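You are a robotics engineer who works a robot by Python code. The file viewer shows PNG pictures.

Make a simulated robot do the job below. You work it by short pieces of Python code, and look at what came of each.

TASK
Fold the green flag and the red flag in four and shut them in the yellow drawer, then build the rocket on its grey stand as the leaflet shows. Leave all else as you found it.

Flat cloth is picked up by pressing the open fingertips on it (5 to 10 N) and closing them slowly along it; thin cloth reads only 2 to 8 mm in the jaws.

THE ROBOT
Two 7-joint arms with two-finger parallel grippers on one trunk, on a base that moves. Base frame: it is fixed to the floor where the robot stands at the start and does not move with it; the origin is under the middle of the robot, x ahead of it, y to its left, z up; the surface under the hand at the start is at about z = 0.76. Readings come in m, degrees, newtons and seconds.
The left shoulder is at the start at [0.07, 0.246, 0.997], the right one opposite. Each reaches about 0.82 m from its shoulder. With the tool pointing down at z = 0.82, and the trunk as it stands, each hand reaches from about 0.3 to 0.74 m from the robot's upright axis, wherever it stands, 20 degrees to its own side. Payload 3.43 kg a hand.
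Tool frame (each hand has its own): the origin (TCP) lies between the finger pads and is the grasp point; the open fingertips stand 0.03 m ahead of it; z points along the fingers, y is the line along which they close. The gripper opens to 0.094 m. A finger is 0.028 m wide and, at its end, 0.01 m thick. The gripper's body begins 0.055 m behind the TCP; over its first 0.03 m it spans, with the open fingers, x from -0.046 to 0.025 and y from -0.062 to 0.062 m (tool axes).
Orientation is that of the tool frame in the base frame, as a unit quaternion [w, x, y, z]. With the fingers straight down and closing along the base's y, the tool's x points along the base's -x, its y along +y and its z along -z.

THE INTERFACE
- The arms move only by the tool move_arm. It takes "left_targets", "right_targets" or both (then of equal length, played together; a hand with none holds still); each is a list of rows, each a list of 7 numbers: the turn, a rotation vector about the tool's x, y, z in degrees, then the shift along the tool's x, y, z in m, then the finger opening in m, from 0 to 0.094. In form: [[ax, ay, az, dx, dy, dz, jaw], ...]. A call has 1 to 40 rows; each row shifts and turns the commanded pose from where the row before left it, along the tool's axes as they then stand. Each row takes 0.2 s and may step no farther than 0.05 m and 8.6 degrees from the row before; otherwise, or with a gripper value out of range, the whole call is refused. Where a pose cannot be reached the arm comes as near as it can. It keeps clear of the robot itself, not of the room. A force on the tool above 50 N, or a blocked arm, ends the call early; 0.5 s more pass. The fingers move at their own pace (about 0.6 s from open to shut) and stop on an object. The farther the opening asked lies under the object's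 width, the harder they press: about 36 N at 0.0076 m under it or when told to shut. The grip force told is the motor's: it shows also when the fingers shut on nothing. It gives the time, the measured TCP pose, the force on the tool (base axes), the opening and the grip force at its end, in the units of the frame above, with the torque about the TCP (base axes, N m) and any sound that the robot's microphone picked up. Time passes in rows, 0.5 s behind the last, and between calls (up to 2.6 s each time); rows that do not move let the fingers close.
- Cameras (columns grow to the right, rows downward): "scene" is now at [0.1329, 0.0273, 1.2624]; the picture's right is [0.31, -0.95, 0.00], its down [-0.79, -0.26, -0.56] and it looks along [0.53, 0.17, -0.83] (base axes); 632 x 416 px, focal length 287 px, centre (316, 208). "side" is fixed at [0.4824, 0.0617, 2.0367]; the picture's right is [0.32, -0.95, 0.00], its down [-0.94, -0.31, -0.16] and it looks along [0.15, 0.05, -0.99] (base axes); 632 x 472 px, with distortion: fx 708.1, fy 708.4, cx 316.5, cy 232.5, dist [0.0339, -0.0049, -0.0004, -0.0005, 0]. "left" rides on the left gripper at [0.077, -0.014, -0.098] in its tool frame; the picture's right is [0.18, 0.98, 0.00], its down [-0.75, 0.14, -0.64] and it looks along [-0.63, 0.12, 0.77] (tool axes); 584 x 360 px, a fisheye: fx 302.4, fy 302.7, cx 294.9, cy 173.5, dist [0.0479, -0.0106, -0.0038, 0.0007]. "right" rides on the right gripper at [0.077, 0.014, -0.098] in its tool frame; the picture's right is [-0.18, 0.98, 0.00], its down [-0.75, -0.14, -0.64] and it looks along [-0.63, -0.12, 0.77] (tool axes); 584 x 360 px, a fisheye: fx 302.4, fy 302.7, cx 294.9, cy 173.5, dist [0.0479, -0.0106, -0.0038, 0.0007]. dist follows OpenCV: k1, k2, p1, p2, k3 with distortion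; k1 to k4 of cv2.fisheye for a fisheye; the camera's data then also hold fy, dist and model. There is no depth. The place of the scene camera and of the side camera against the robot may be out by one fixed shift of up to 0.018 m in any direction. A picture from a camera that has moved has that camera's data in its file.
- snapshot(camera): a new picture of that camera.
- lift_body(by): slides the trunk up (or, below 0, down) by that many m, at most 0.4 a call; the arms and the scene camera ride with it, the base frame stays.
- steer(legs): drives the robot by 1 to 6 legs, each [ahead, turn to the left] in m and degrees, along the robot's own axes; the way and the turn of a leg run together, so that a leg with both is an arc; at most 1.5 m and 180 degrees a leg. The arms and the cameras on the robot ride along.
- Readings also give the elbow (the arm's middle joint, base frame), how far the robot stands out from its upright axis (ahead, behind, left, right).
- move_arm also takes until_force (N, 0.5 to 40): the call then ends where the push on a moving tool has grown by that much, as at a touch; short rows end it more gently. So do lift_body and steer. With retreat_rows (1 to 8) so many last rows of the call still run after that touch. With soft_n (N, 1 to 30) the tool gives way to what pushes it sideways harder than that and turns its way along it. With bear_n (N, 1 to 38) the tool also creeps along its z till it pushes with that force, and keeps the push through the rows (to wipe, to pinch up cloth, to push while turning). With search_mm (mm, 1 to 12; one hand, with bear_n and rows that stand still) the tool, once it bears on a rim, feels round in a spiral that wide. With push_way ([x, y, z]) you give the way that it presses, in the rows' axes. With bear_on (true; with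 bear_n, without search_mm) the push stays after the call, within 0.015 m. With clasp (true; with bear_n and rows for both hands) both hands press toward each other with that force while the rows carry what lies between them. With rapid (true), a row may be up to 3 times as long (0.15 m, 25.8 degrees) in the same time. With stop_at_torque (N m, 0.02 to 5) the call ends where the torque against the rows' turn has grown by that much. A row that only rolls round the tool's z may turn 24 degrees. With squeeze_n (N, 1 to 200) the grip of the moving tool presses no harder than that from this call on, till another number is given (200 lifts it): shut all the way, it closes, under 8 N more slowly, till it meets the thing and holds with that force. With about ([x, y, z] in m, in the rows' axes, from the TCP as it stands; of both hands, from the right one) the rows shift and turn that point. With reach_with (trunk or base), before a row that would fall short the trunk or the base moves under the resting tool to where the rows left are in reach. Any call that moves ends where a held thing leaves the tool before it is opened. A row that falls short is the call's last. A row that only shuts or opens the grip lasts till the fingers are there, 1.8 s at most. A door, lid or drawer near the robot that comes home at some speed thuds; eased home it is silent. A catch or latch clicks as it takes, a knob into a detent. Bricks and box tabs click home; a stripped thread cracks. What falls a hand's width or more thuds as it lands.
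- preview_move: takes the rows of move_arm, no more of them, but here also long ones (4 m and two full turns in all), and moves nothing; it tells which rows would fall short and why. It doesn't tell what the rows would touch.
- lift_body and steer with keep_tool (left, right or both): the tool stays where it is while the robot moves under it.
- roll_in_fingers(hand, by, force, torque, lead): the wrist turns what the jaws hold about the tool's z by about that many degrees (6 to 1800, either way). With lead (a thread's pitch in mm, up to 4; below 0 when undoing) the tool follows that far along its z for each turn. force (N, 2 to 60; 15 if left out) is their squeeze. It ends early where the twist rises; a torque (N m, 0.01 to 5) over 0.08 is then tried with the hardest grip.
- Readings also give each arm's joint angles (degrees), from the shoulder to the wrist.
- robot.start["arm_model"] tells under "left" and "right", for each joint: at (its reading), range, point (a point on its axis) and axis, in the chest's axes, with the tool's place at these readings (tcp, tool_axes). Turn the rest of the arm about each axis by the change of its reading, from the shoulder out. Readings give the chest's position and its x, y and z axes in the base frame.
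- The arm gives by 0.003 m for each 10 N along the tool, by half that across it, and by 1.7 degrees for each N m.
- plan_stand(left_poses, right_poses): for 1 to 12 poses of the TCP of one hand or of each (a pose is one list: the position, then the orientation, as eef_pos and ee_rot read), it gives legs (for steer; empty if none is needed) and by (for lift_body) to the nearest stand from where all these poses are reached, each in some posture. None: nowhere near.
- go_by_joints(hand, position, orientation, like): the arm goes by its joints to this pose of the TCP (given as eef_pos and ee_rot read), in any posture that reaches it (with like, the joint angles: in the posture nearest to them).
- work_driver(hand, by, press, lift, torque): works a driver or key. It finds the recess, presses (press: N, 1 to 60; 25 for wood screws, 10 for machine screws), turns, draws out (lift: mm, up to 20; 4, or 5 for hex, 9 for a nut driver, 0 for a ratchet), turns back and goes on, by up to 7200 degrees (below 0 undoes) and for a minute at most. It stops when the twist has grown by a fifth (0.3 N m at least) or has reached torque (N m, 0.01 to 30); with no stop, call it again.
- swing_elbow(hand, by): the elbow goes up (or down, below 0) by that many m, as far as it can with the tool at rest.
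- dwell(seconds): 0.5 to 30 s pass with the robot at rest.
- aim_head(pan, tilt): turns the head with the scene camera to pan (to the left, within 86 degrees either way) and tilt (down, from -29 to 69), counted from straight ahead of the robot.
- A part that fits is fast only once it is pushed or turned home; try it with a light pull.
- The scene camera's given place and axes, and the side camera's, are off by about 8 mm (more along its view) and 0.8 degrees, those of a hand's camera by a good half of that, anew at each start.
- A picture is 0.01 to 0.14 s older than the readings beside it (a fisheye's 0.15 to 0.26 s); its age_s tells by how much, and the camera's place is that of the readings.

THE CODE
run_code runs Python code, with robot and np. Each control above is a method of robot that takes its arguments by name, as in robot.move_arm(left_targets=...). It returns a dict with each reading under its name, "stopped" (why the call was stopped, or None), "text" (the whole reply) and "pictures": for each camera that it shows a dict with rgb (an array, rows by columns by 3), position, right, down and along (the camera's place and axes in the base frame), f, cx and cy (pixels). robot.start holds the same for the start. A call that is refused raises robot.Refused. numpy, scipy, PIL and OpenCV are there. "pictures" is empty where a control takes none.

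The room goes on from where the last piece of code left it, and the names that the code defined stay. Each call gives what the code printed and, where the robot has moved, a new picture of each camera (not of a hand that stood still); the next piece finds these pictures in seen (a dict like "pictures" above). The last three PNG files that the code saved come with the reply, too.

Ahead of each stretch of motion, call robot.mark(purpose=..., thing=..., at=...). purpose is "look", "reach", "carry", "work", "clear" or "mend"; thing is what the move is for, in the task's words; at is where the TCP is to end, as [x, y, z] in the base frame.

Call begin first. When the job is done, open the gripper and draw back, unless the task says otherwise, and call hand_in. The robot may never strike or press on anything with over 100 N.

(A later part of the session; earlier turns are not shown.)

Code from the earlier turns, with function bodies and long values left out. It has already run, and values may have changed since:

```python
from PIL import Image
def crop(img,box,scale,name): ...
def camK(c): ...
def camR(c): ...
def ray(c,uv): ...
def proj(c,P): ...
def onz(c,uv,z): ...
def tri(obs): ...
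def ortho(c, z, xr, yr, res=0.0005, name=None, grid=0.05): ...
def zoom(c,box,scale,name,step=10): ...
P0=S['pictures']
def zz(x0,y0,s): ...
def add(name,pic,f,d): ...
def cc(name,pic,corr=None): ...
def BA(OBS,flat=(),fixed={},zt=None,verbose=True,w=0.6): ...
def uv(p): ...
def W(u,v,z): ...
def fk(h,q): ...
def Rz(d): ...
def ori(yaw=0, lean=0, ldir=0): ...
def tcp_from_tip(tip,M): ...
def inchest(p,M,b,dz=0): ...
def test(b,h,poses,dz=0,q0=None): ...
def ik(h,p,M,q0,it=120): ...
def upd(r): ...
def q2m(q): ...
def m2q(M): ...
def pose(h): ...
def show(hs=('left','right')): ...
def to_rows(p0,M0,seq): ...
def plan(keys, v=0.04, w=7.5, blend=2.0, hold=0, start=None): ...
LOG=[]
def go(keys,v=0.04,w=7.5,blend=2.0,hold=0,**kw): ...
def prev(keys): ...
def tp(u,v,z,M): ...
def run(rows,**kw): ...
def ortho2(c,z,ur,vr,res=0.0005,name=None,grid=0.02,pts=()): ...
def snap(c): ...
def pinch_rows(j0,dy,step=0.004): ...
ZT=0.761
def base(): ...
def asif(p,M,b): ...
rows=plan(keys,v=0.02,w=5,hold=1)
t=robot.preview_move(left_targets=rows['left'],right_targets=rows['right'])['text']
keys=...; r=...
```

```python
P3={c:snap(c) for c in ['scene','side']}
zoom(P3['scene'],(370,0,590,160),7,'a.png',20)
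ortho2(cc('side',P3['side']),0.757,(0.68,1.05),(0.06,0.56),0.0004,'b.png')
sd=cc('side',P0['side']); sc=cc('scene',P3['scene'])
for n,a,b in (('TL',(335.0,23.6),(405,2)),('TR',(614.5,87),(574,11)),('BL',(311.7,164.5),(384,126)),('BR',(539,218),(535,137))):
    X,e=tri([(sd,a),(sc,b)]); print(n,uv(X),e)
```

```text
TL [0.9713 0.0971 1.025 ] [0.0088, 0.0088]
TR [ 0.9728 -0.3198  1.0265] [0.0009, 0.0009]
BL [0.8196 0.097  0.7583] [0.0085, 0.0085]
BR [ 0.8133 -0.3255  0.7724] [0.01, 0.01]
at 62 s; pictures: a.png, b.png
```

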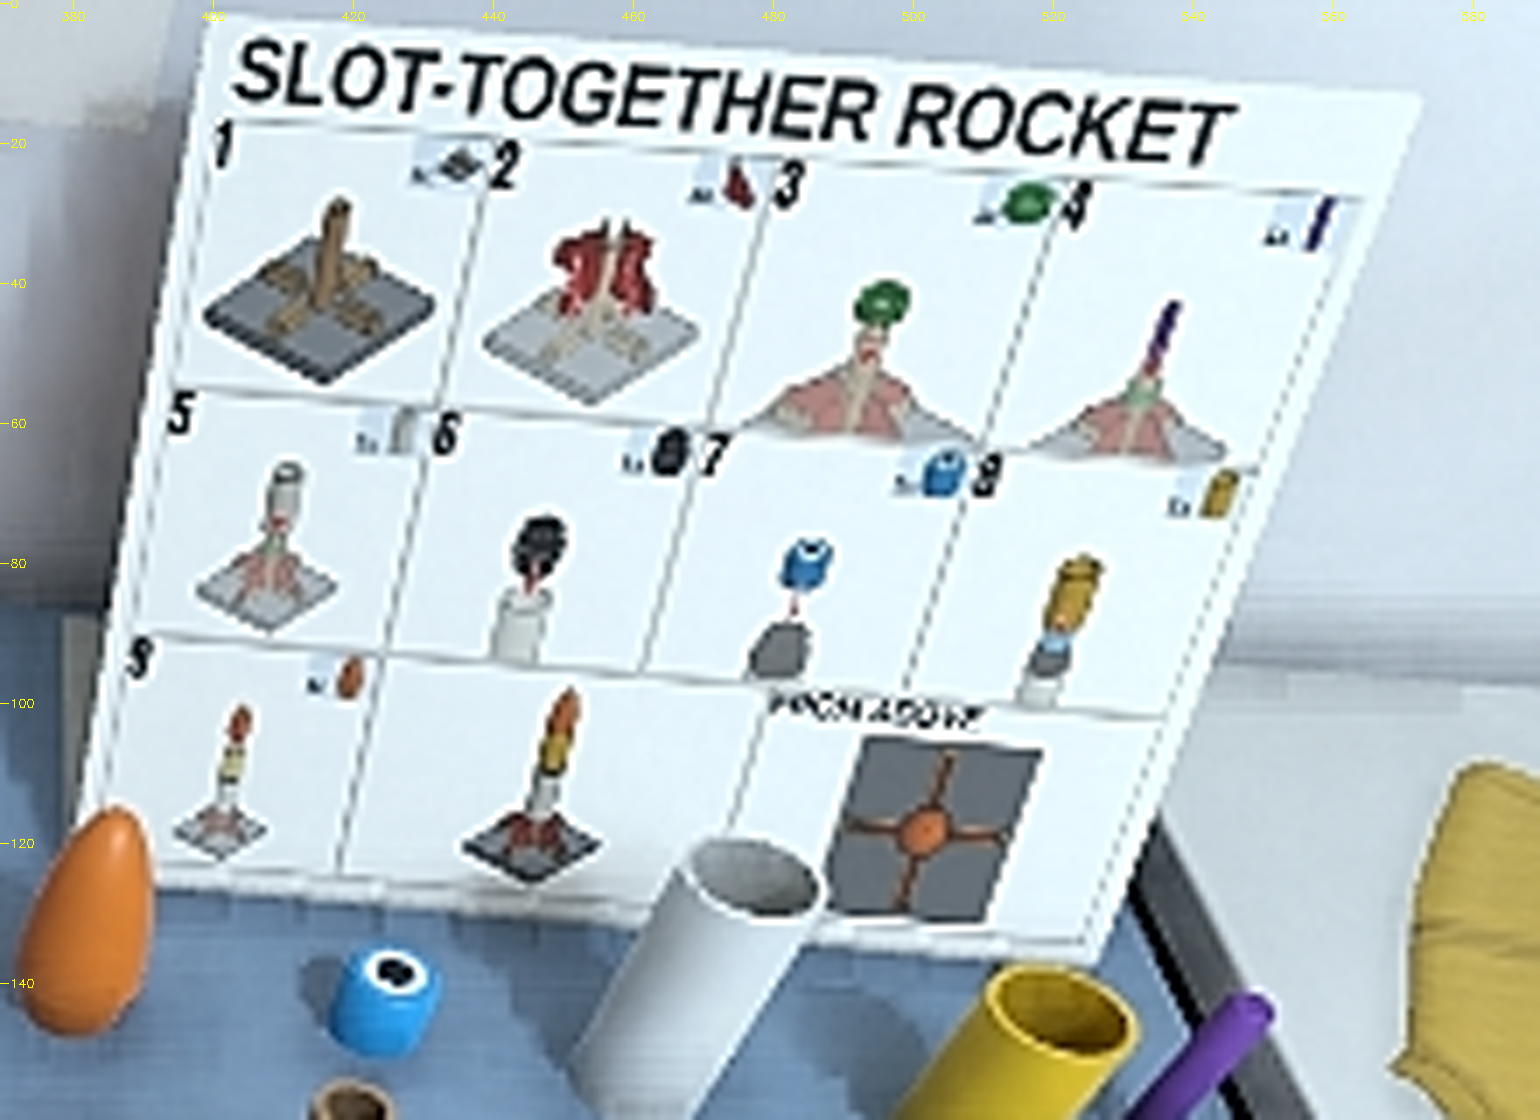

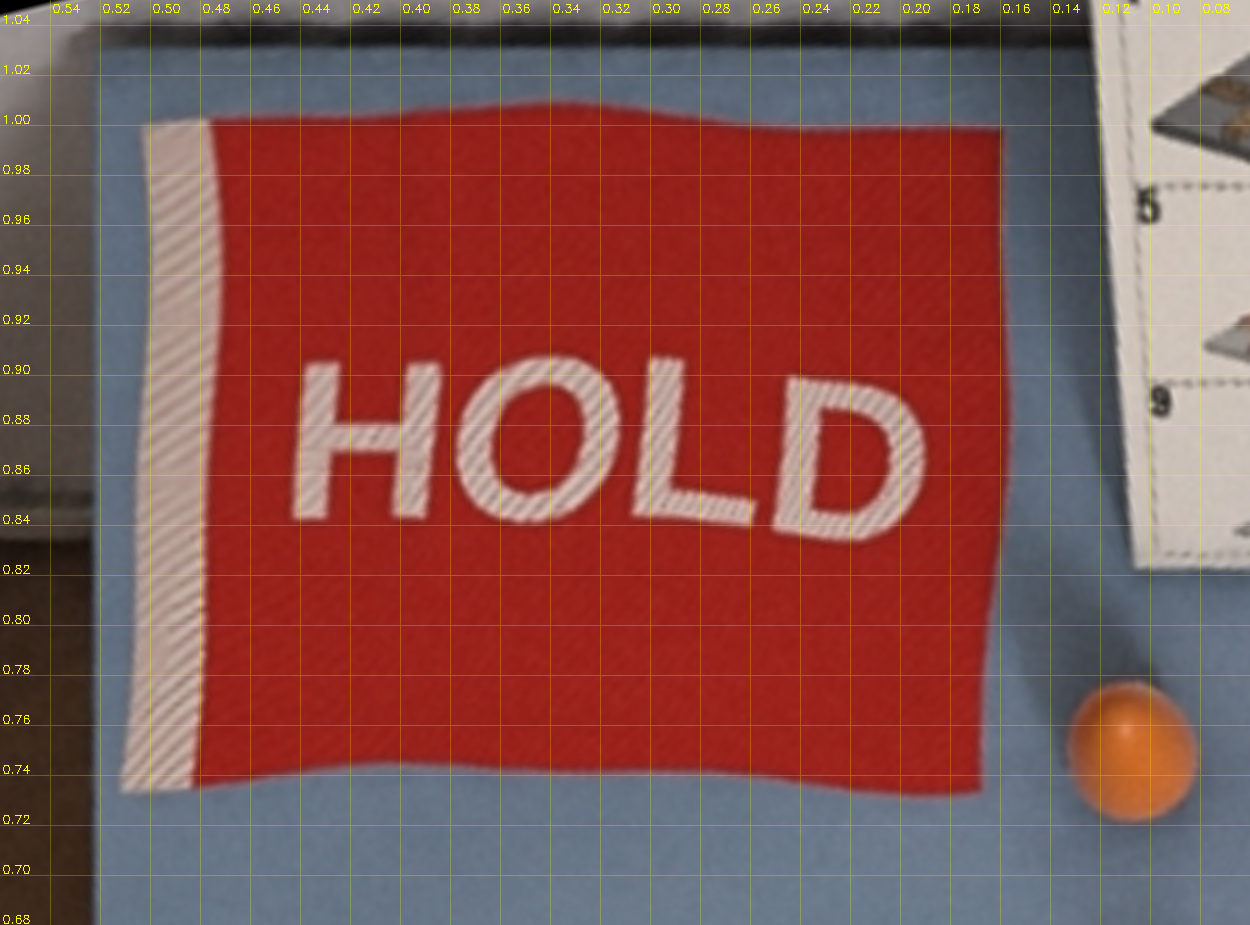

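```python
print([l for l in LOG[-1]['text'].split('\n') if 'allow' in l])
b0=base(); print(b0)
def ahead(d,b=None):
    b=base() if b is None else b; a=np.radians(b[2]); return (b[0]+d*np.cos(a),b[1]+d*np.sin(a),b[2])
b=ahead(0.272); print(b)
for yl in (90,-90):
    K={'left':[tp(0.47,0.48,0.88,ori(0,50)),tp(0.55,0.48,0.9,ori(yl/2,20))]+[asif(*k,b) for k in (tp(0.868,0.482,0.80,ori(yl)),tp(0.868,0.482,ZT,ori(yl)),tp(0.80,0.482,0.91,ori(yl,10)),tp(0.70,0.482,0.87,ori(yl,25)),tp(0.59,0.482,0.78,ori(yl,45)))],
       'right':[tp(0.47,0.19,0.88,ori(0,50)),tp(0.55,0.19,0.9,ori(-45,20))]+[asif(*k,b) for k in (tp(0.866,0.18,0.80,ori(-90)),tp(0.866,0.18,ZT,ori(-90)),tp(0.80,0.18,0.91,ori(-90,10)),tp(0.70,0.18,0.87,ori(-90,25)),tp(0.59,0.18,0.78,ori(-90,45)))]}
    print(yl,prev(K))
```

```text
["left joints allow a turn about the tool's z of: [0.0, 0.0]", "right joints allow a turn about the tool's z of: [30.0, -320.0]"]
[-0.0443  0.2136  2.5835]
(np.float64(0.22744119018838177), np.float64(0.22586089300356033), np.float64(2.5834812217088023))
90 left hand would fall short: row 1, 2, 7 (row 1: joint 4 at its end (1 is at the shoulder); short by 0.101 m and 25.0 degrees; the last pose is in reach with the trunk moved by 0.1 m; with reach_with the robot looks for a place from which the rows are in reach)
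right hand would fall short: row 7 (row 7: the arm would meet the robot's body; short by 0.129 m and 17.0 degrees; another posture of the arm reaches the last pose; with reach_with the robot looks for a place from which the rows are in reach)
-90 left hand would fall short: row 1, 2, 7 (row 1: joint 4 at its end (1 is at the shoulder); short by 0.101 m and 25.0 degrees; the last pose is in reach with the trunk moved by 0.1 m; with reach_with the robot looks for a place from which the rows are in reach)
right hand would fall short: row 7 (row 7: the arm would meet the robot's body; short by 0.129 m and 17.0 degrees; another posture of the arm reaches the last pose; with reach_with the robot looks for a place from which the rows are in reach)
at 62 s; pictures: scene, side
```

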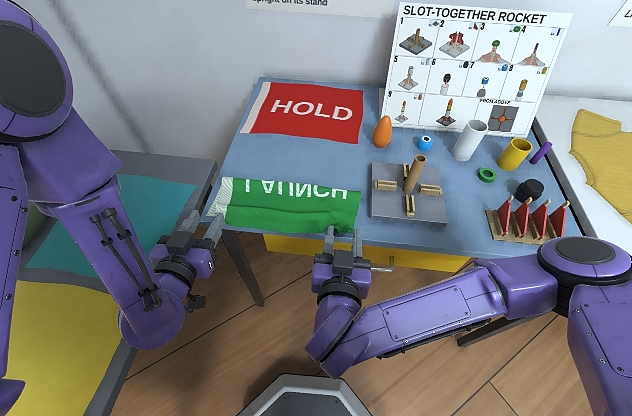

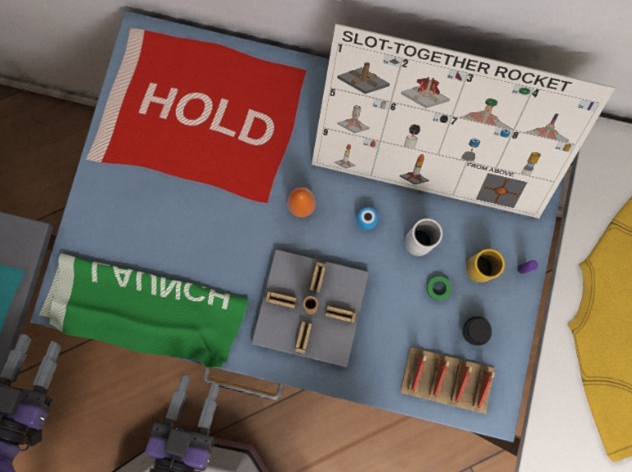

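```python
def prevrows(rows): return robot.preview_move(**{h+'_targets':rows[h] for h in rows})['text']
for yl in (90,-90):
    K={'left':[(*tp(0.52,0.475,0.87,ori(0,70)),0.04),(*tp(0.58,0.48,0.89,ori(yl*0.2,35)),0.04),(*tp(0.585,0.478,0.89,ori(yl,0)),0.04)],
       'right':[(*tp(0.52,0.19,0.87,ori(0,70)),0.04),(*tp(0.58,0.185,0.90,ori(-18,35)),0.04),(*tp(0.585,0.175,0.90,ori(-90,0)),0.04)]}
    rows=plan(K,v=0.035,w=7.5); print(len(rows['left']),prevrows(rows))
b=ahead(0.272); b2=ahead(0.13)
for yl in (90,-90):
    K={'left':[tp(0.52,0.475,0.87,ori(0,70)),tp(0.58,0.48,0.89,ori(yl*0.2,35)),tp(0.585,0.478,0.89,ori(yl,0))]+[asif(*k,b) for k in (tp(0.868,0.482,0.80,ori(yl)),tp(0.868,0.482,ZT,ori(yl)),tp(0.868,0.482,0.91,ori(yl,0)))]+[asif(*k,b2) for k in (tp(0.70,0.482,0.87,ori(yl,20)),tp(0.59,0.482,0.78,ori(yl,45)))],
       'right':[tp(0.52,0.19,0.87,ori(0,70)),tp(0.58,0.185,0.90,ori(-18,35)),tp(0.585,0.175,0.90,ori(-90,0))]+[asif(*k,b) for k in (tp(0.866,0.18,0.80,ori(-90)),tp(0.866,0.18,ZT,ori(-90)),tp(0.866,0.18,0.91,ori(-90,0)))]+[asif(*k,b2) for k in (tp(0.70,0.18,0.87,ori(-90,20)),tp(0.59,0.18,0.78,ori(-90,45)))]}
    print(yl,prev(K))
```

```text
22 every row is in reach
22 every row is in reach
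90 left hand would fall short: row 3 (row 3: the arm would meet the robot's body; short by 0.017 m and 59.0 degrees; another posture of the arm reaches the last pose; with reach_with the robot looks for a place from which the rows are in reach)
right hand would fall short: row 8 (row 8: the arm would meet the robot's body; short by 0.091 m and 14.0 degrees; another posture of the arm reaches the last pose; with reach_with the robot looks for a place from which the rows are in reach)
-90 right hand would fall short: row 8 (row 8: the arm would meet the robot's body; short by 0.091 m and 14.0 degrees; another posture of the arm reaches the last pose; with reach_with the robot looks for a place from which the rows are in reach)
at 62 s; pictures: scene, side
```

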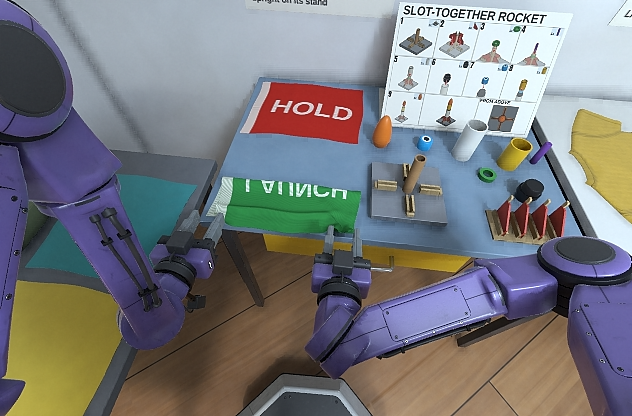

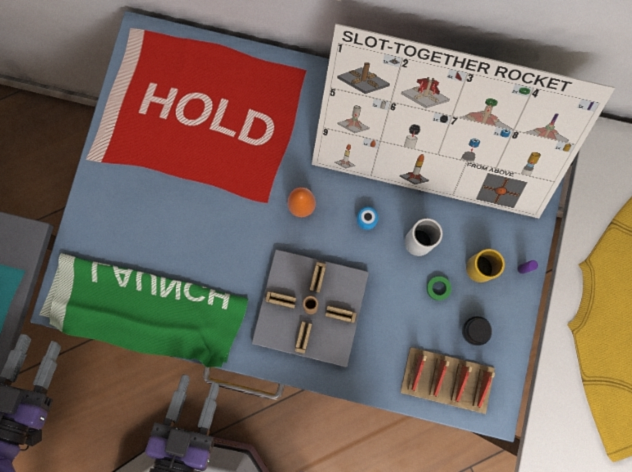

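```python
robot.mark(purpose='reach',thing='red flag',at=list(W(0.868,0.482,0.79)))
K={'left':[(*tp(0.52,0.475,0.86,ori(0,70)),0.04),(*tp(0.575,0.475,0.87,ori(-18,35)),0.04),(*tp(0.575,0.47,0.865,ori(-90,0)),0.04)],
   'right':[(*tp(0.52,0.19,0.86,ori(0,70)),0.04),(*tp(0.575,0.19,0.88,ori(-18,35)),0.04),(*tp(0.565,0.188,0.88,ori(-90,0)),0.04)]}
rows=plan(K,v=0.035,w=7.5); t=prevrows(rows); print(t)
if 'every row' in t:
    r=run(rows); show()
    if not r['bad']:
        r=upd(robot.steer(legs=[[0.27,0]])); print(r['text'][-400:]); show(); print(base())
```

```text
every row is in reach
left uvz [0.5744 0.4689 0.8961] tip [0.5742 0.4689 0.8661] z [-0.0058 -0.0026 -1.    ] y [ 1.     -0.0026 -0.0058] F [-0.1  0.2  1.2] T [-0.07 -0.01 -0.02] jaw 0.0405 0.0 q [125.1, 10.7, 19.6, 63.8, -2.0, -77.9, -57.2] elb [0.2624 0.5179 1.199 ]
right uvz [0.566  0.1875 0.9091] tip [0.5658 0.1874 0.8791] z [-0.0043 -0.0012 -1.    ] y [ 1.     -0.0025 -0.0043] F [-0.4  0.1 -0.4] T [ 0.02 -0.04 -0.01] jaw 0.0399 0.1 q [100.0, 11.3, 79.8, 58.5, -43.1, -107.3, 173.0] elb [ 0.3236 -0.0443  1.103 ]
t 66.9 stopped None base [-0.0619, 0.2098, 6.9] chest z 1.0574
p_force: 0.0
right_joint angles: [100.1, 11.4, 79.8, 58.6, -43.1, -107.3, 173.0]
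right_elbow: [0.595, 0.014, 1.103]
trunk travel left (down, up): [-0.637, 0.203]
robot x, y, heading: [0.2043, 0.2435, 7.2]
stands out: [0.69, 0.27, 0.36, 0.35]
chest position: [0.209, 0.2427, 1.0574]
chest axes: [[0.9924, 0.1232, -0.0011], [-0.1232, 0.9924, -0.0001], [0.0011, 0.0002, 1.0]]
head pan, tilt: [5.0, 55.0]
left uvz [0.844  0.4841 0.8953] tip [0.8438 0.4839 0.8653] z [-0.0072 -0.004  -1.    ] y [ 1.      0.0031 -0.0072] F [0.4 0.4 1.4] T [-0.06  0.03 -0.01] jaw 0.0405 0.0 q [125.1, 10.7, 19.6, 63.8, -2.0, -77.9, -57.2] elb [0.5312 0.5318 1.199 ]
right uvz [0.8363 0.2023 0.9086] tip [0.8362 0.2023 0.8786] z [-0.0043 -0.0013 -1.    ] y [ 1.      0.0031 -0.0043] F [-0.5 -0.4 -0.3] T [ 0.06 -0.08  0.02] jaw 0.0399 0.0 q [100.1, 11.4, 79.8, 58.6, -43.1, -107.3, 173.0] elb [ 0.5944 -0.0304  1.103 ]
t 69.2 stopped None base [0.2043, 0.2435, 7.2] chest z 1.0574
[0.2265 0.2264 2.7967]
at 69 s; pictures: scene, right, left, side
```

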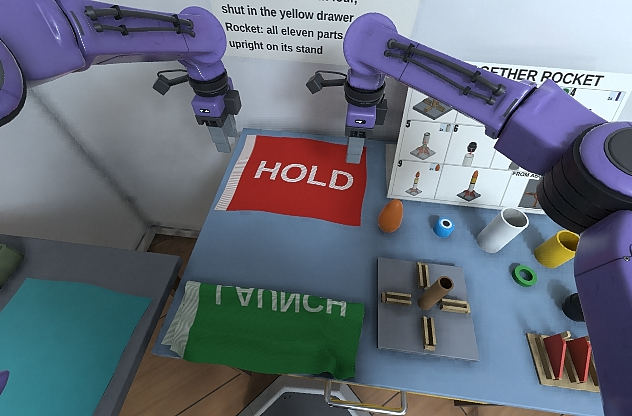

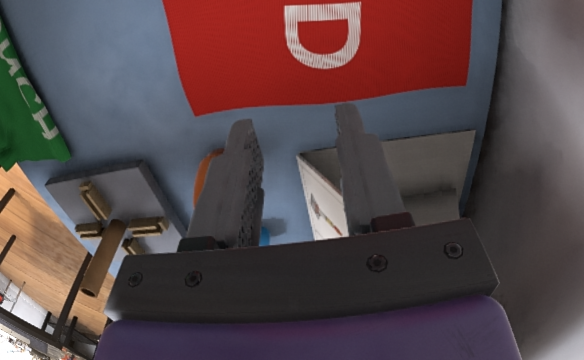

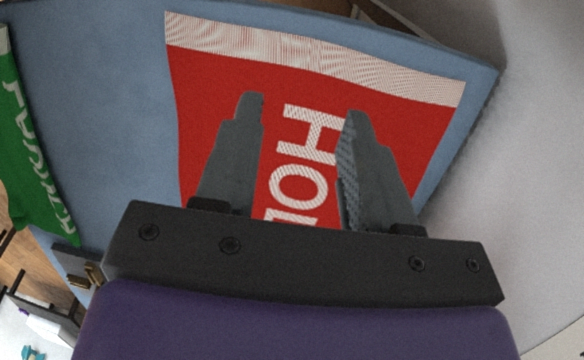

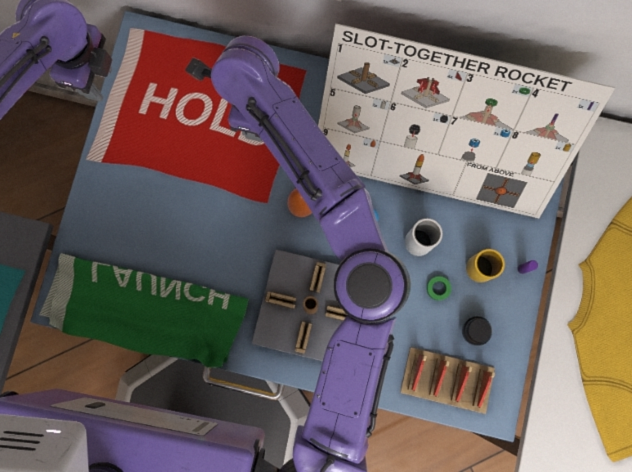

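```python
P4=dict(seen)
a=ortho2(cc('left',P4['left']),0.757,(0.70,1.03),(0.40,0.54),0.0003)
b=ortho2(cc('right',P4['right']),0.757,(0.70,1.03),(0.12,0.26),0.0003)
Image.fromarray(np.hstack([a,b])).save('a.png')
K={'left':[(*tp(0.868,0.483,0.80,ori(-90)),0.04),(*tp(0.868,0.483,ZT+.003,ori(-90)),0.04)],'right':[(*tp(0.866,0.181,0.80,ori(-90)),0.04),(*tp(0.866,0.181,ZT+.003,ori(-90)),0.04)]}
rows=plan(K,v=[0.03,0.015]); print(prevrows(rows))
```

```text
every row is in reach
at 69 s; pictures: scene, side, a.png
```

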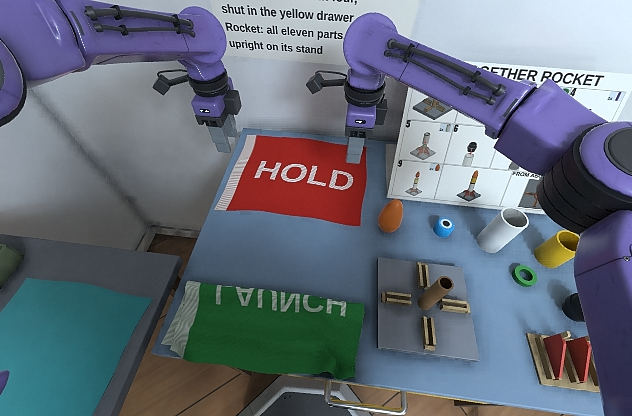

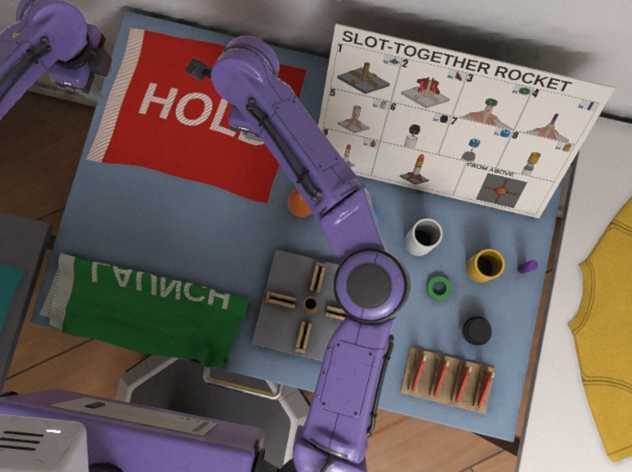

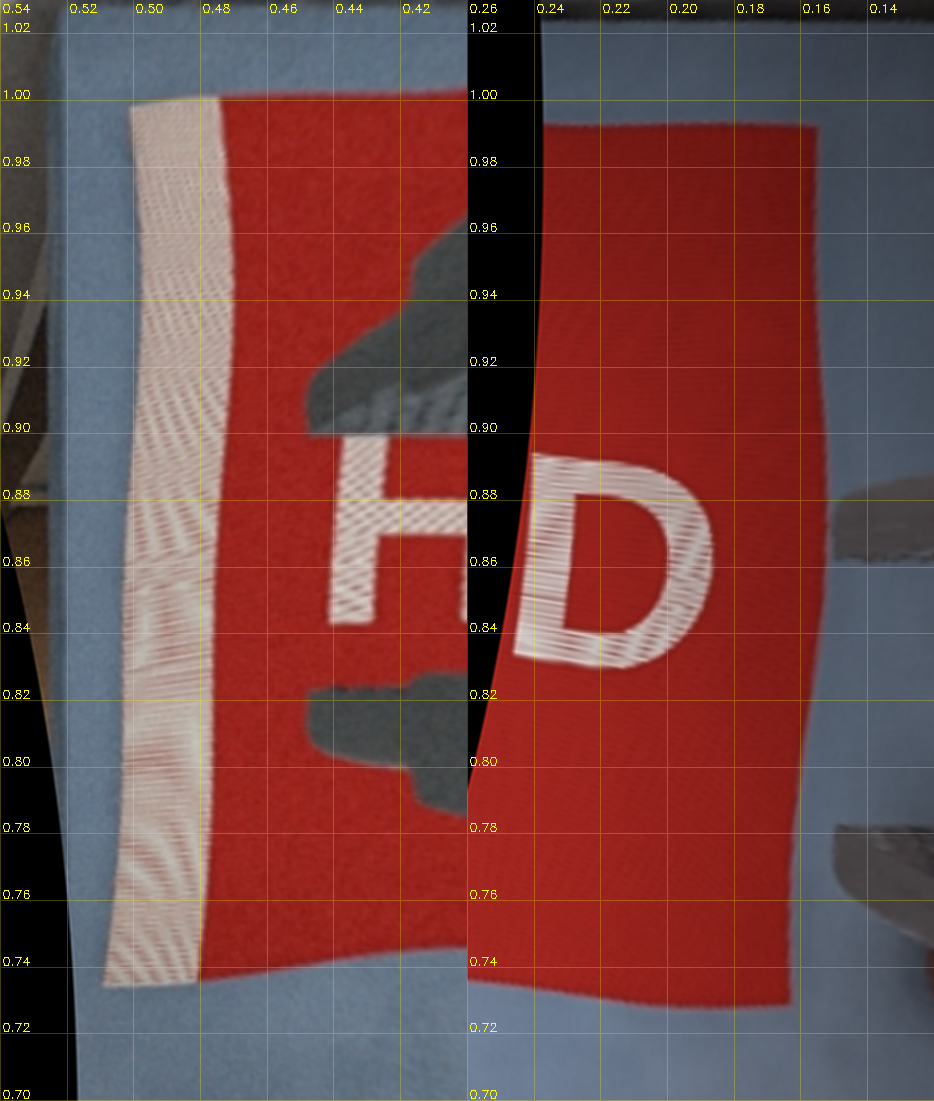

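```python
K={'left':[(*tp(0.869,0.481,0.80,ori(-90)),0.04),(*tp(0.869,0.481,ZT+.002,ori(-90)),0.04)],'right':[(*tp(0.865,0.180,0.80,ori(-90)),0.04),(*tp(0.865,0.180,ZT+.002,ori(-90)),0.04)]}
r=go(K,v=[0.03,0.012]); show()
if not r['bad']:
    robot.mark(purpose='work',thing='red flag',at=list(W(0.867,0.481,0.79)))
    r=run({h:[[0,0,0,0,0,0,0.04]]*5+pinch_rows(0.04,0) for h in ('left','right')},bear_n=7); show()
```

```text
left uvz [0.8682 0.4812 0.7941] tip [0.8683 0.4812 0.7641] z [ 0.0014 -0.0015 -1.    ] y [1.     0.0031 0.0014] F [-0.2  0.1  2. ] T [-0.03 -0.03  0.01] jaw 0.0405 0.1 q [108.6, 7.3, 19.5, 51.0, -4.0, -71.6, -61.3] elb [0.5641 0.5163 1.123 ]
right uvz [0.8643 0.1796 0.7939] tip [0.8644 0.1796 0.7639] z [ 0.0028 -0.0001 -1.    ] y [1.     0.0031 0.0028] F [-0.4 -0.2  0.7] T [ 0.04 -0.04  0.  ] jaw 0.0399 0.0 q [92.2, 7.4, 68.4, 47.9, -47.1, -90.4, 157.5] elb [ 0.5988 -0.0117  1.058 ]
t 71.3 stopped None base [0.2042, 0.2435, 7.2] chest z 1.0575
  >> left_mean force: [0.28, -1.21, 6.34] | right_mean force: [-0.74, 0.05, 6.58]
left uvz [0.8677 0.4804 0.7922] tip [0.8678 0.4803 0.7622] z [ 0.0042 -0.0016 -1.    ] y [1.     0.0031 0.0042] F [-0.6 -1.8  7.4] T [-0.05  0.06  0.02] jaw 0.0024 35.9 q [108.1, 7.2, 19.5, 50.6, -4.1, -71.2, -61.4] elb [0.5641 0.5163 1.12  ]
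right uvz [0.8636 0.1803 0.7912] tip [0.8637 0.1803 0.7612] z [ 0.0058  0.0026 -1.    ] y [ 1.     -0.0012  0.0058] F [0.4 1.7 6.4] T [ 0.05 -0.06  0.01] jaw 0.0024 25.1 q [92.1, 7.1, 67.6, 47.6, -46.9, -89.4, 157.1] elb [ 0.5979 -0.0106  1.057 ]
t 79.0 stopped None base [0.2043, 0.2435, 7.2] chest z 1.0575
at 79 s; pictures: scene, right, left, side
```

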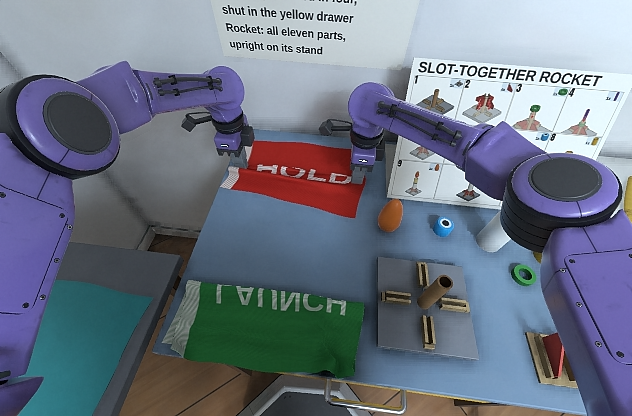

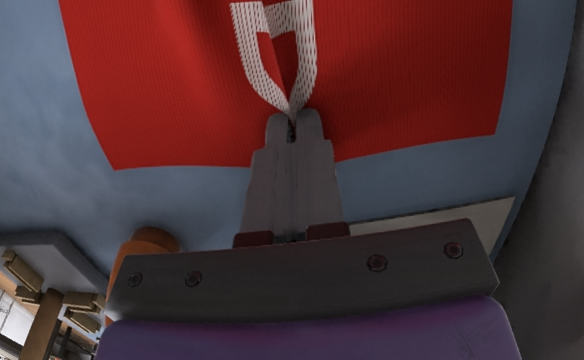

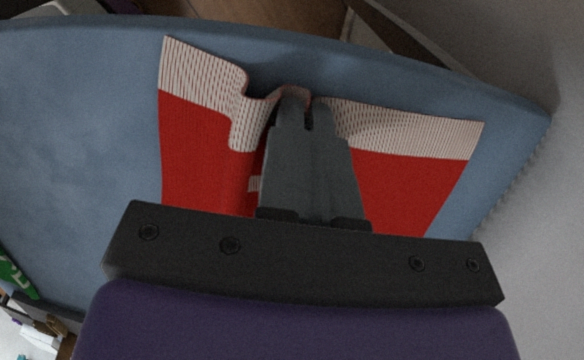

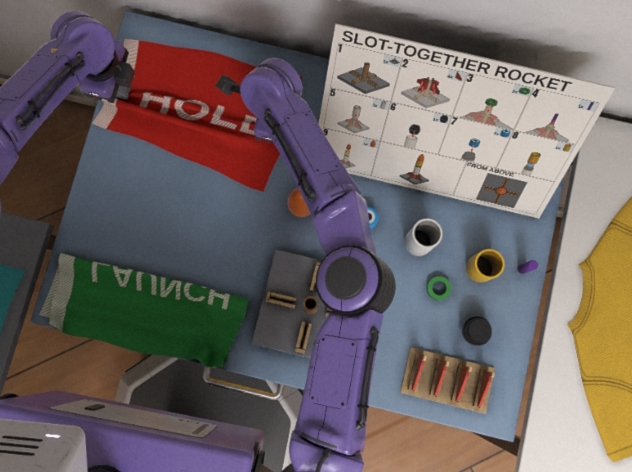

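```python
zoom(seen['left'],(140,10,500,220),4,'a.png',20)
zoom(seen['scene'],(200,110,400,230),8,'b.png',20)
ortho2(cc('side',seen['side']),0.757,(0.68,1.05),(0.10,0.56),0.0004,'c.png')
```

```text
at 79 s; pictures: a.png, b.png, c.png
```

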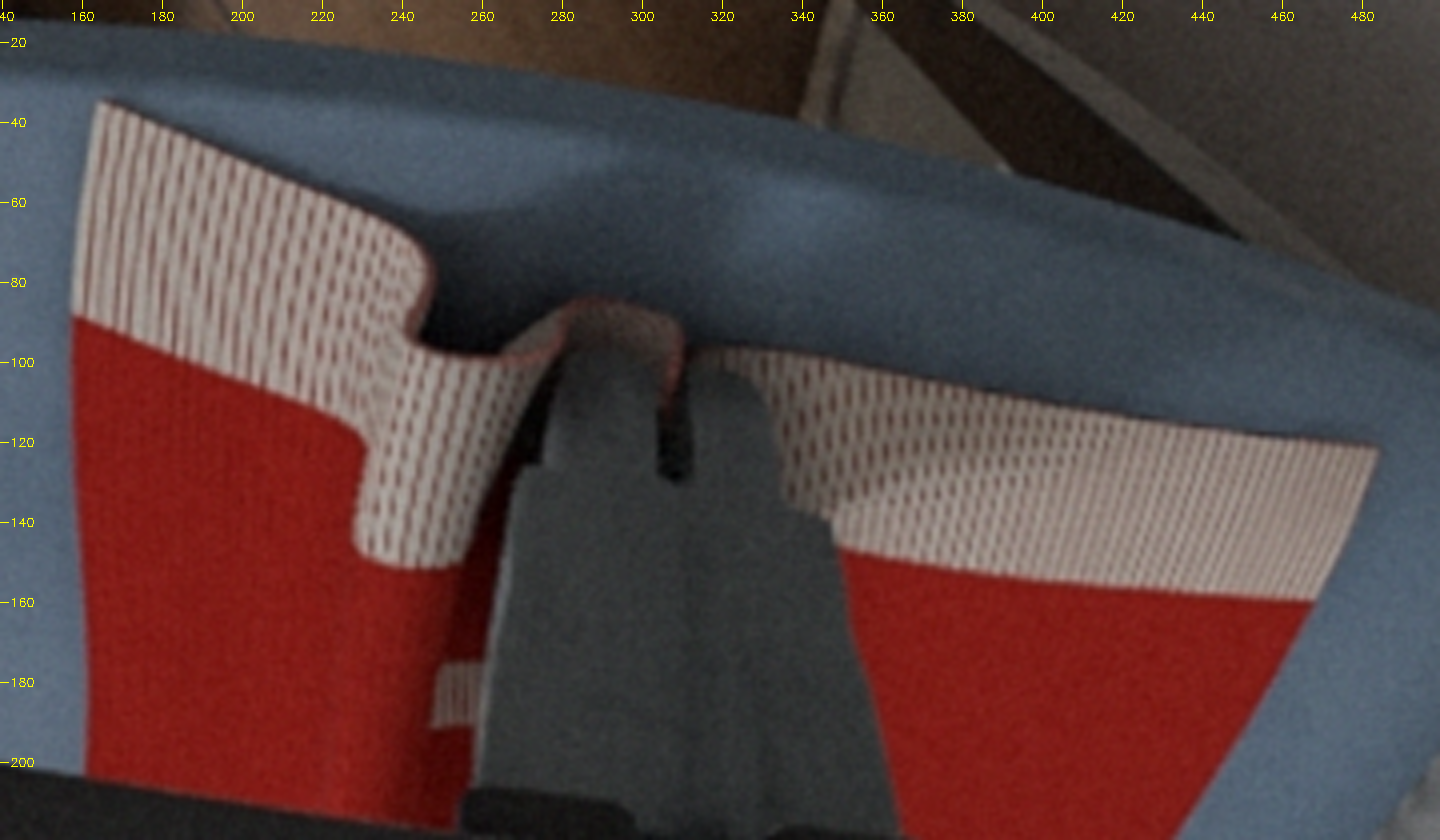

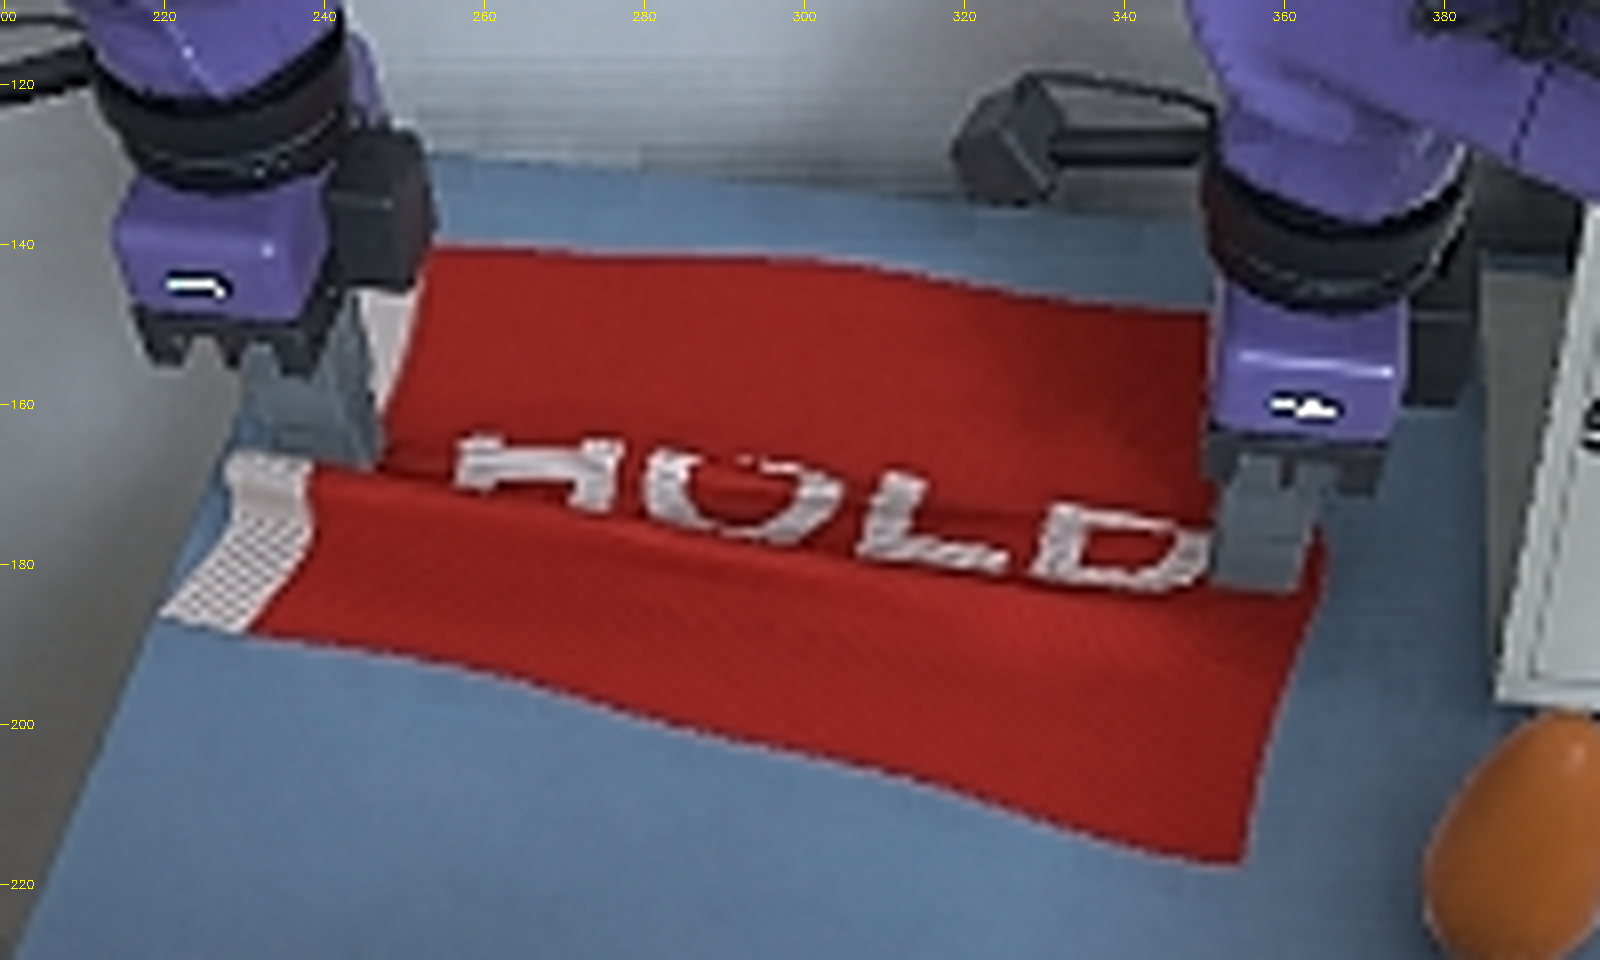

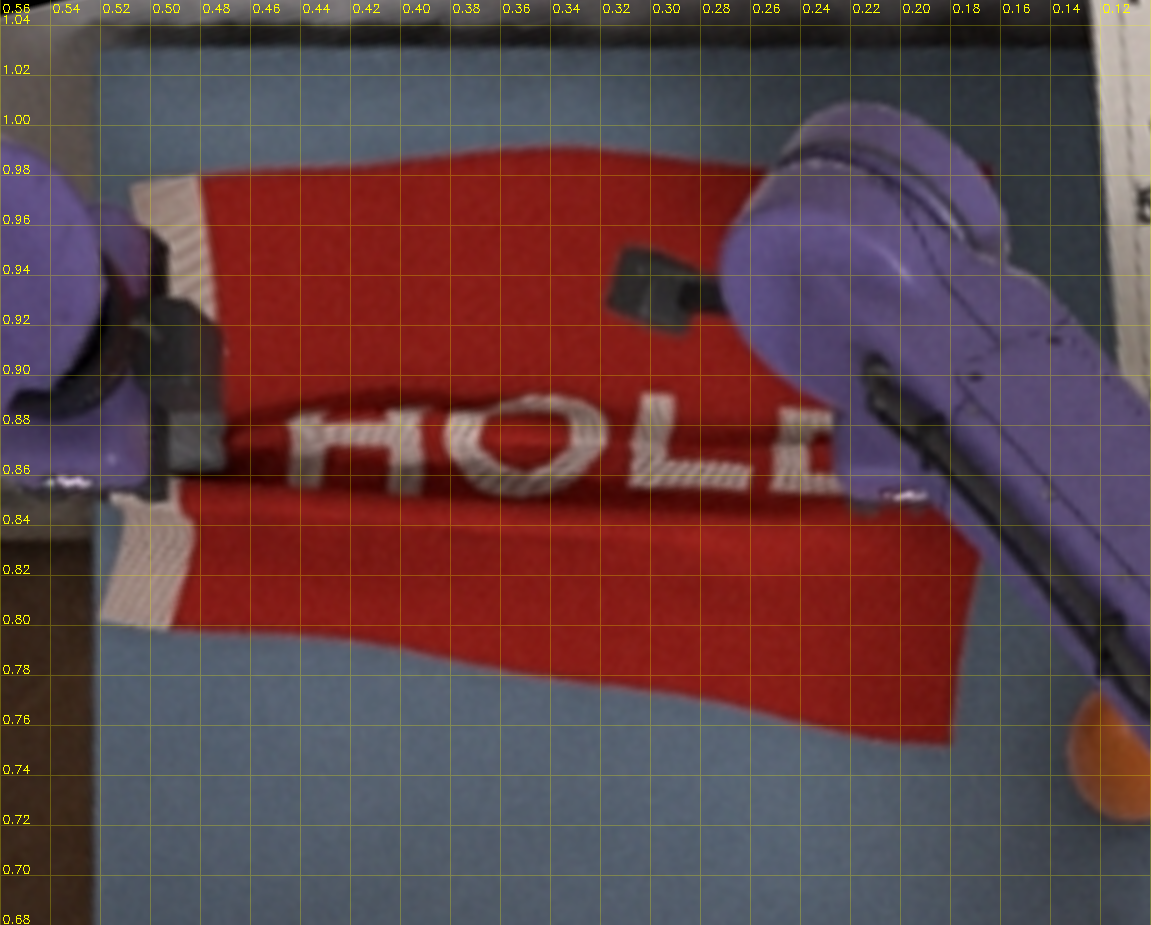

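```python
robot.mark(purpose='work',thing='red flag',at=list(W(0.84,0.481,0.94)))
K={'left':[(*tp(0.866,0.481,0.84,ori(-90)),0),(*tp(0.83,0.481,ZT+.15,ori(-90,8)),0)],'right':[(*tp(0.864,0.181,0.84,ori(-90)),0),(*tp(0.83,0.181,ZT+.15,ori(-90,8)),0)]}
rows=plan(K,v=0.018); t=prevrows(rows); print(t)
if 'every row' in t: r=run(rows); show()
zoom(snap('scene'),(170,90,410,240),6,'b.png',20)
```

```text
every row is in reach
left uvz [0.8266 0.4811 0.9374] tip [0.8306 0.4812 0.9077] z [ 0.1343  0.0045 -0.9909] y [ 0.9909 -0.0056  0.1342] F [ 0.6 -1.   0.1] T [-0.08  0.1  -0.04] jaw 0.0024 35.8 q [137.3, 12.4, 17.6, 78.3, -7.5, -66.2, -58.0] elb [0.4946 0.5396 1.249 ]
right uvz [0.8273 0.1815 0.9368] tip [0.8312 0.1814 0.9071] z [ 0.1312 -0.0036 -0.9913] y [ 0.9914 -0.0007  0.1312] F [-0.4  1.  -0.4] T [ 0.1  -0.05  0.  ] jaw 0.0024 25.1 q [119.1, 14.3, 56.8, 73.0, -35.9, -86.0, 165.7] elb [ 0.5678 -0.0505  1.184 ]
t 81.8 stopped None base [0.2043, 0.2435, 7.2] chest z 1.0583
at 82 s; pictures: scene, right, left, side, b.png
```

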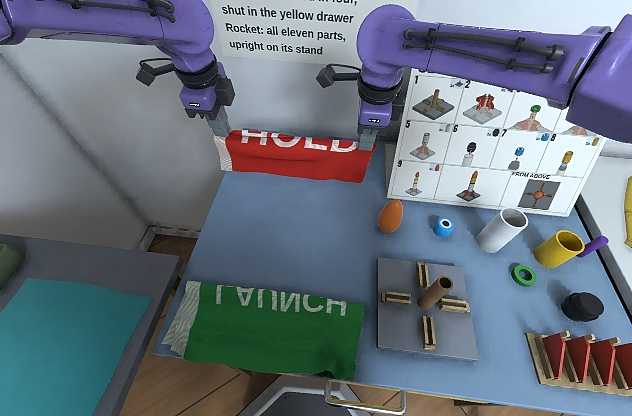

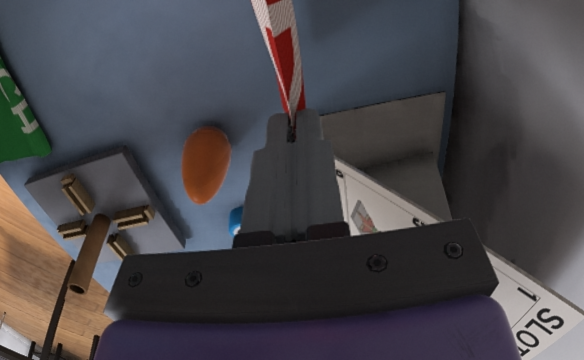

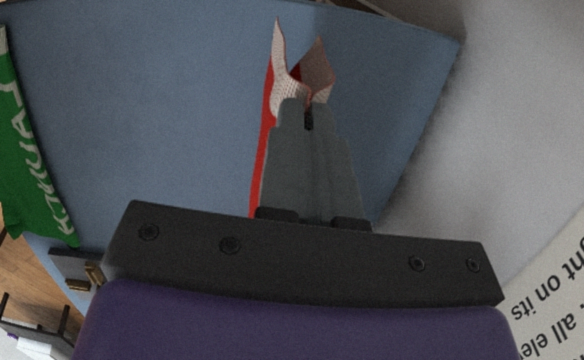

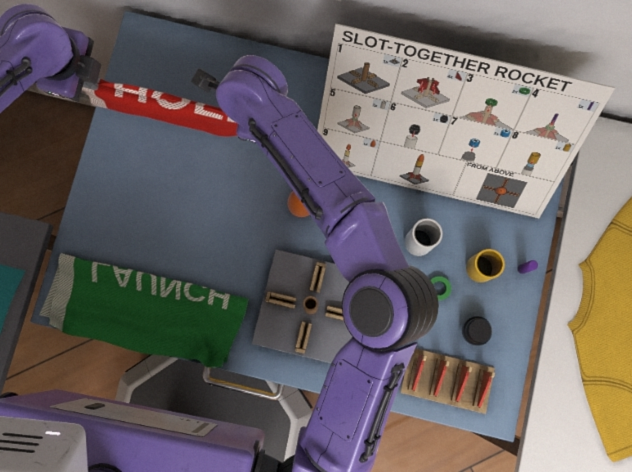

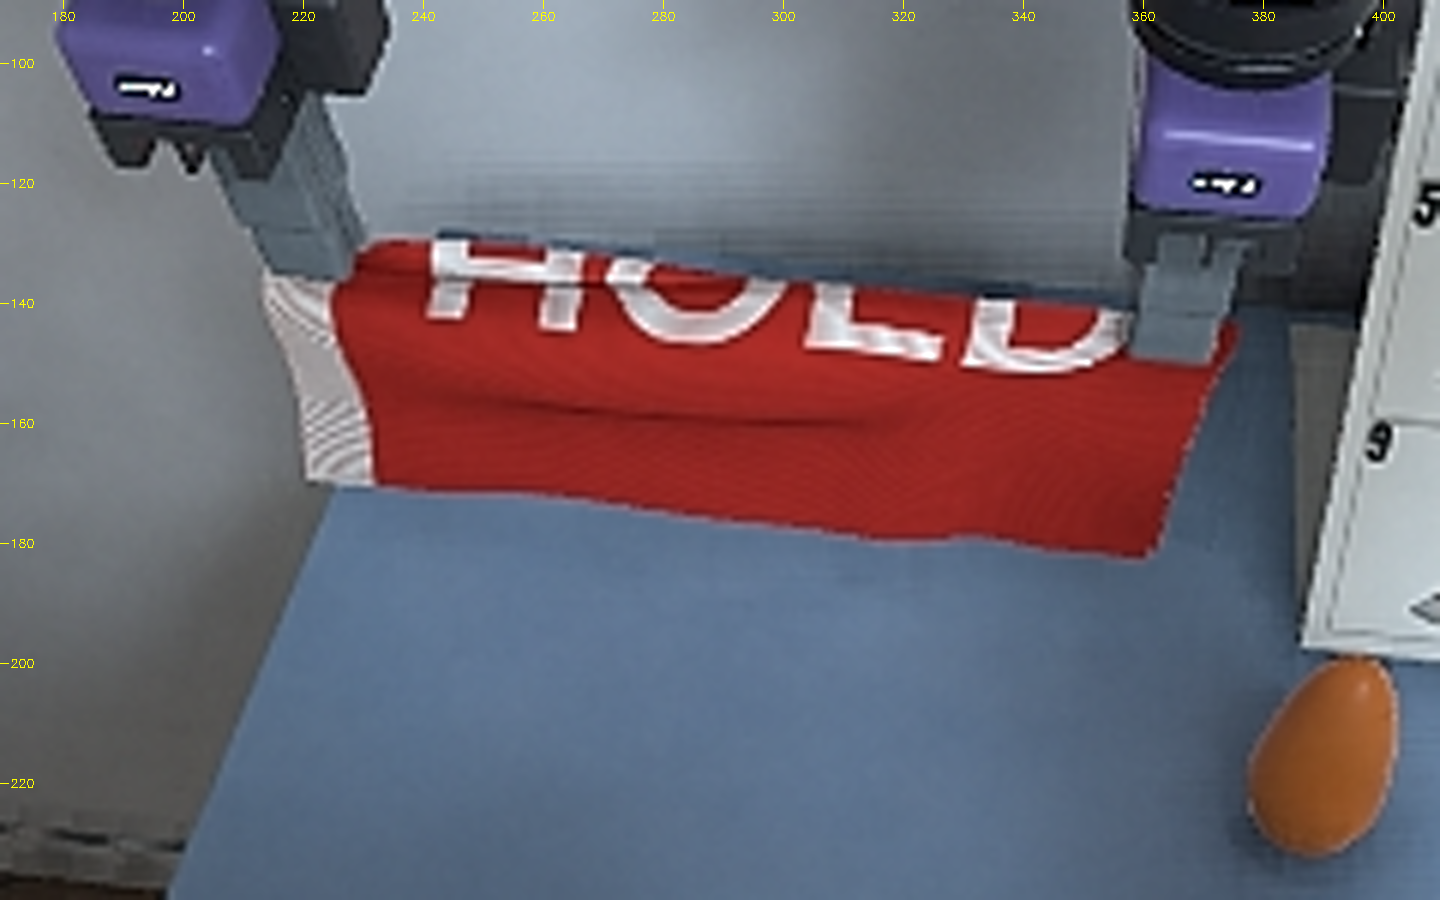

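```python
def lay(b,L=45,ue=0.60):
    return {h:[tp(0.775,v,ZT+.128,ori(-90,22))]+[asif(*k,b) for k in (tp(0.775,v,ZT+.128,ori(-90,22)),tp(0.72,v,ZT+.088,ori(-90,30)),tp(0.66,v,ZT+.045,ori(-90,40)),tp(ue,v,ZT+.016,ori(-90,L)),tp(ue-0.03,v,ZT+.06,ori(-90,L-10)))] for h,v in (('left',0.481),('right',0.181))}
for d in (0,0.06,0.12,0.16):
    print(d,prev(lay(ahead(-d))))
```

```text
0 left hand would fall short: row 4, 5, 6 (row 4: joint 4 at its end (1 is at the shoulder); short by 0.004 m and 1.0 degrees; the last pose is in reach with the trunk moved by 0.15 m; with reach_with the robot looks for a place from which the rows are in reach)
right hand would fall short: row 3, 4, 5, 6 (row 3: the arm would meet the robot's body; short by 0.008 m and 1.0 degrees; the last pose is in reach with the trunk moved by 0.05 m; with reach_with the robot looks for a place from which the rows are in reach)
0.06 left hand would fall short: row 6 (row 6: joint 4 at its end (1 is at the shoulder); short by 0.052 m and 9.0 degrees; the last pose is in reach with the trunk moved by 0.1 m; with reach_with the robot looks for a place from which the rows are in reach)
right hand would fall short: row 4, 5, 6 (row 4: the arm would meet the robot's body; short by 0.079 m and 10.0 degrees; another posture of the arm reaches the last pose; with reach_with the robot looks for a place from which the rows are in reach)
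0.12 right hand would fall short: row 4, 5, 6 (row 4: the arm would meet the robot's body; short by 0.058 m and 7.0 degrees; another posture of the arm reaches the last pose; with reach_with the robot looks for a place from which the rows are in reach)
0.16 right hand would fall short: row 4, 5, 6 (row 4: the arm would meet the robot's body; short by 0.048 m and 6.0 degrees; another posture of the arm reaches the last pose; with reach_with the robot looks for a place from which the rows are in reach)
at 83 s; pictures: scene, side
```

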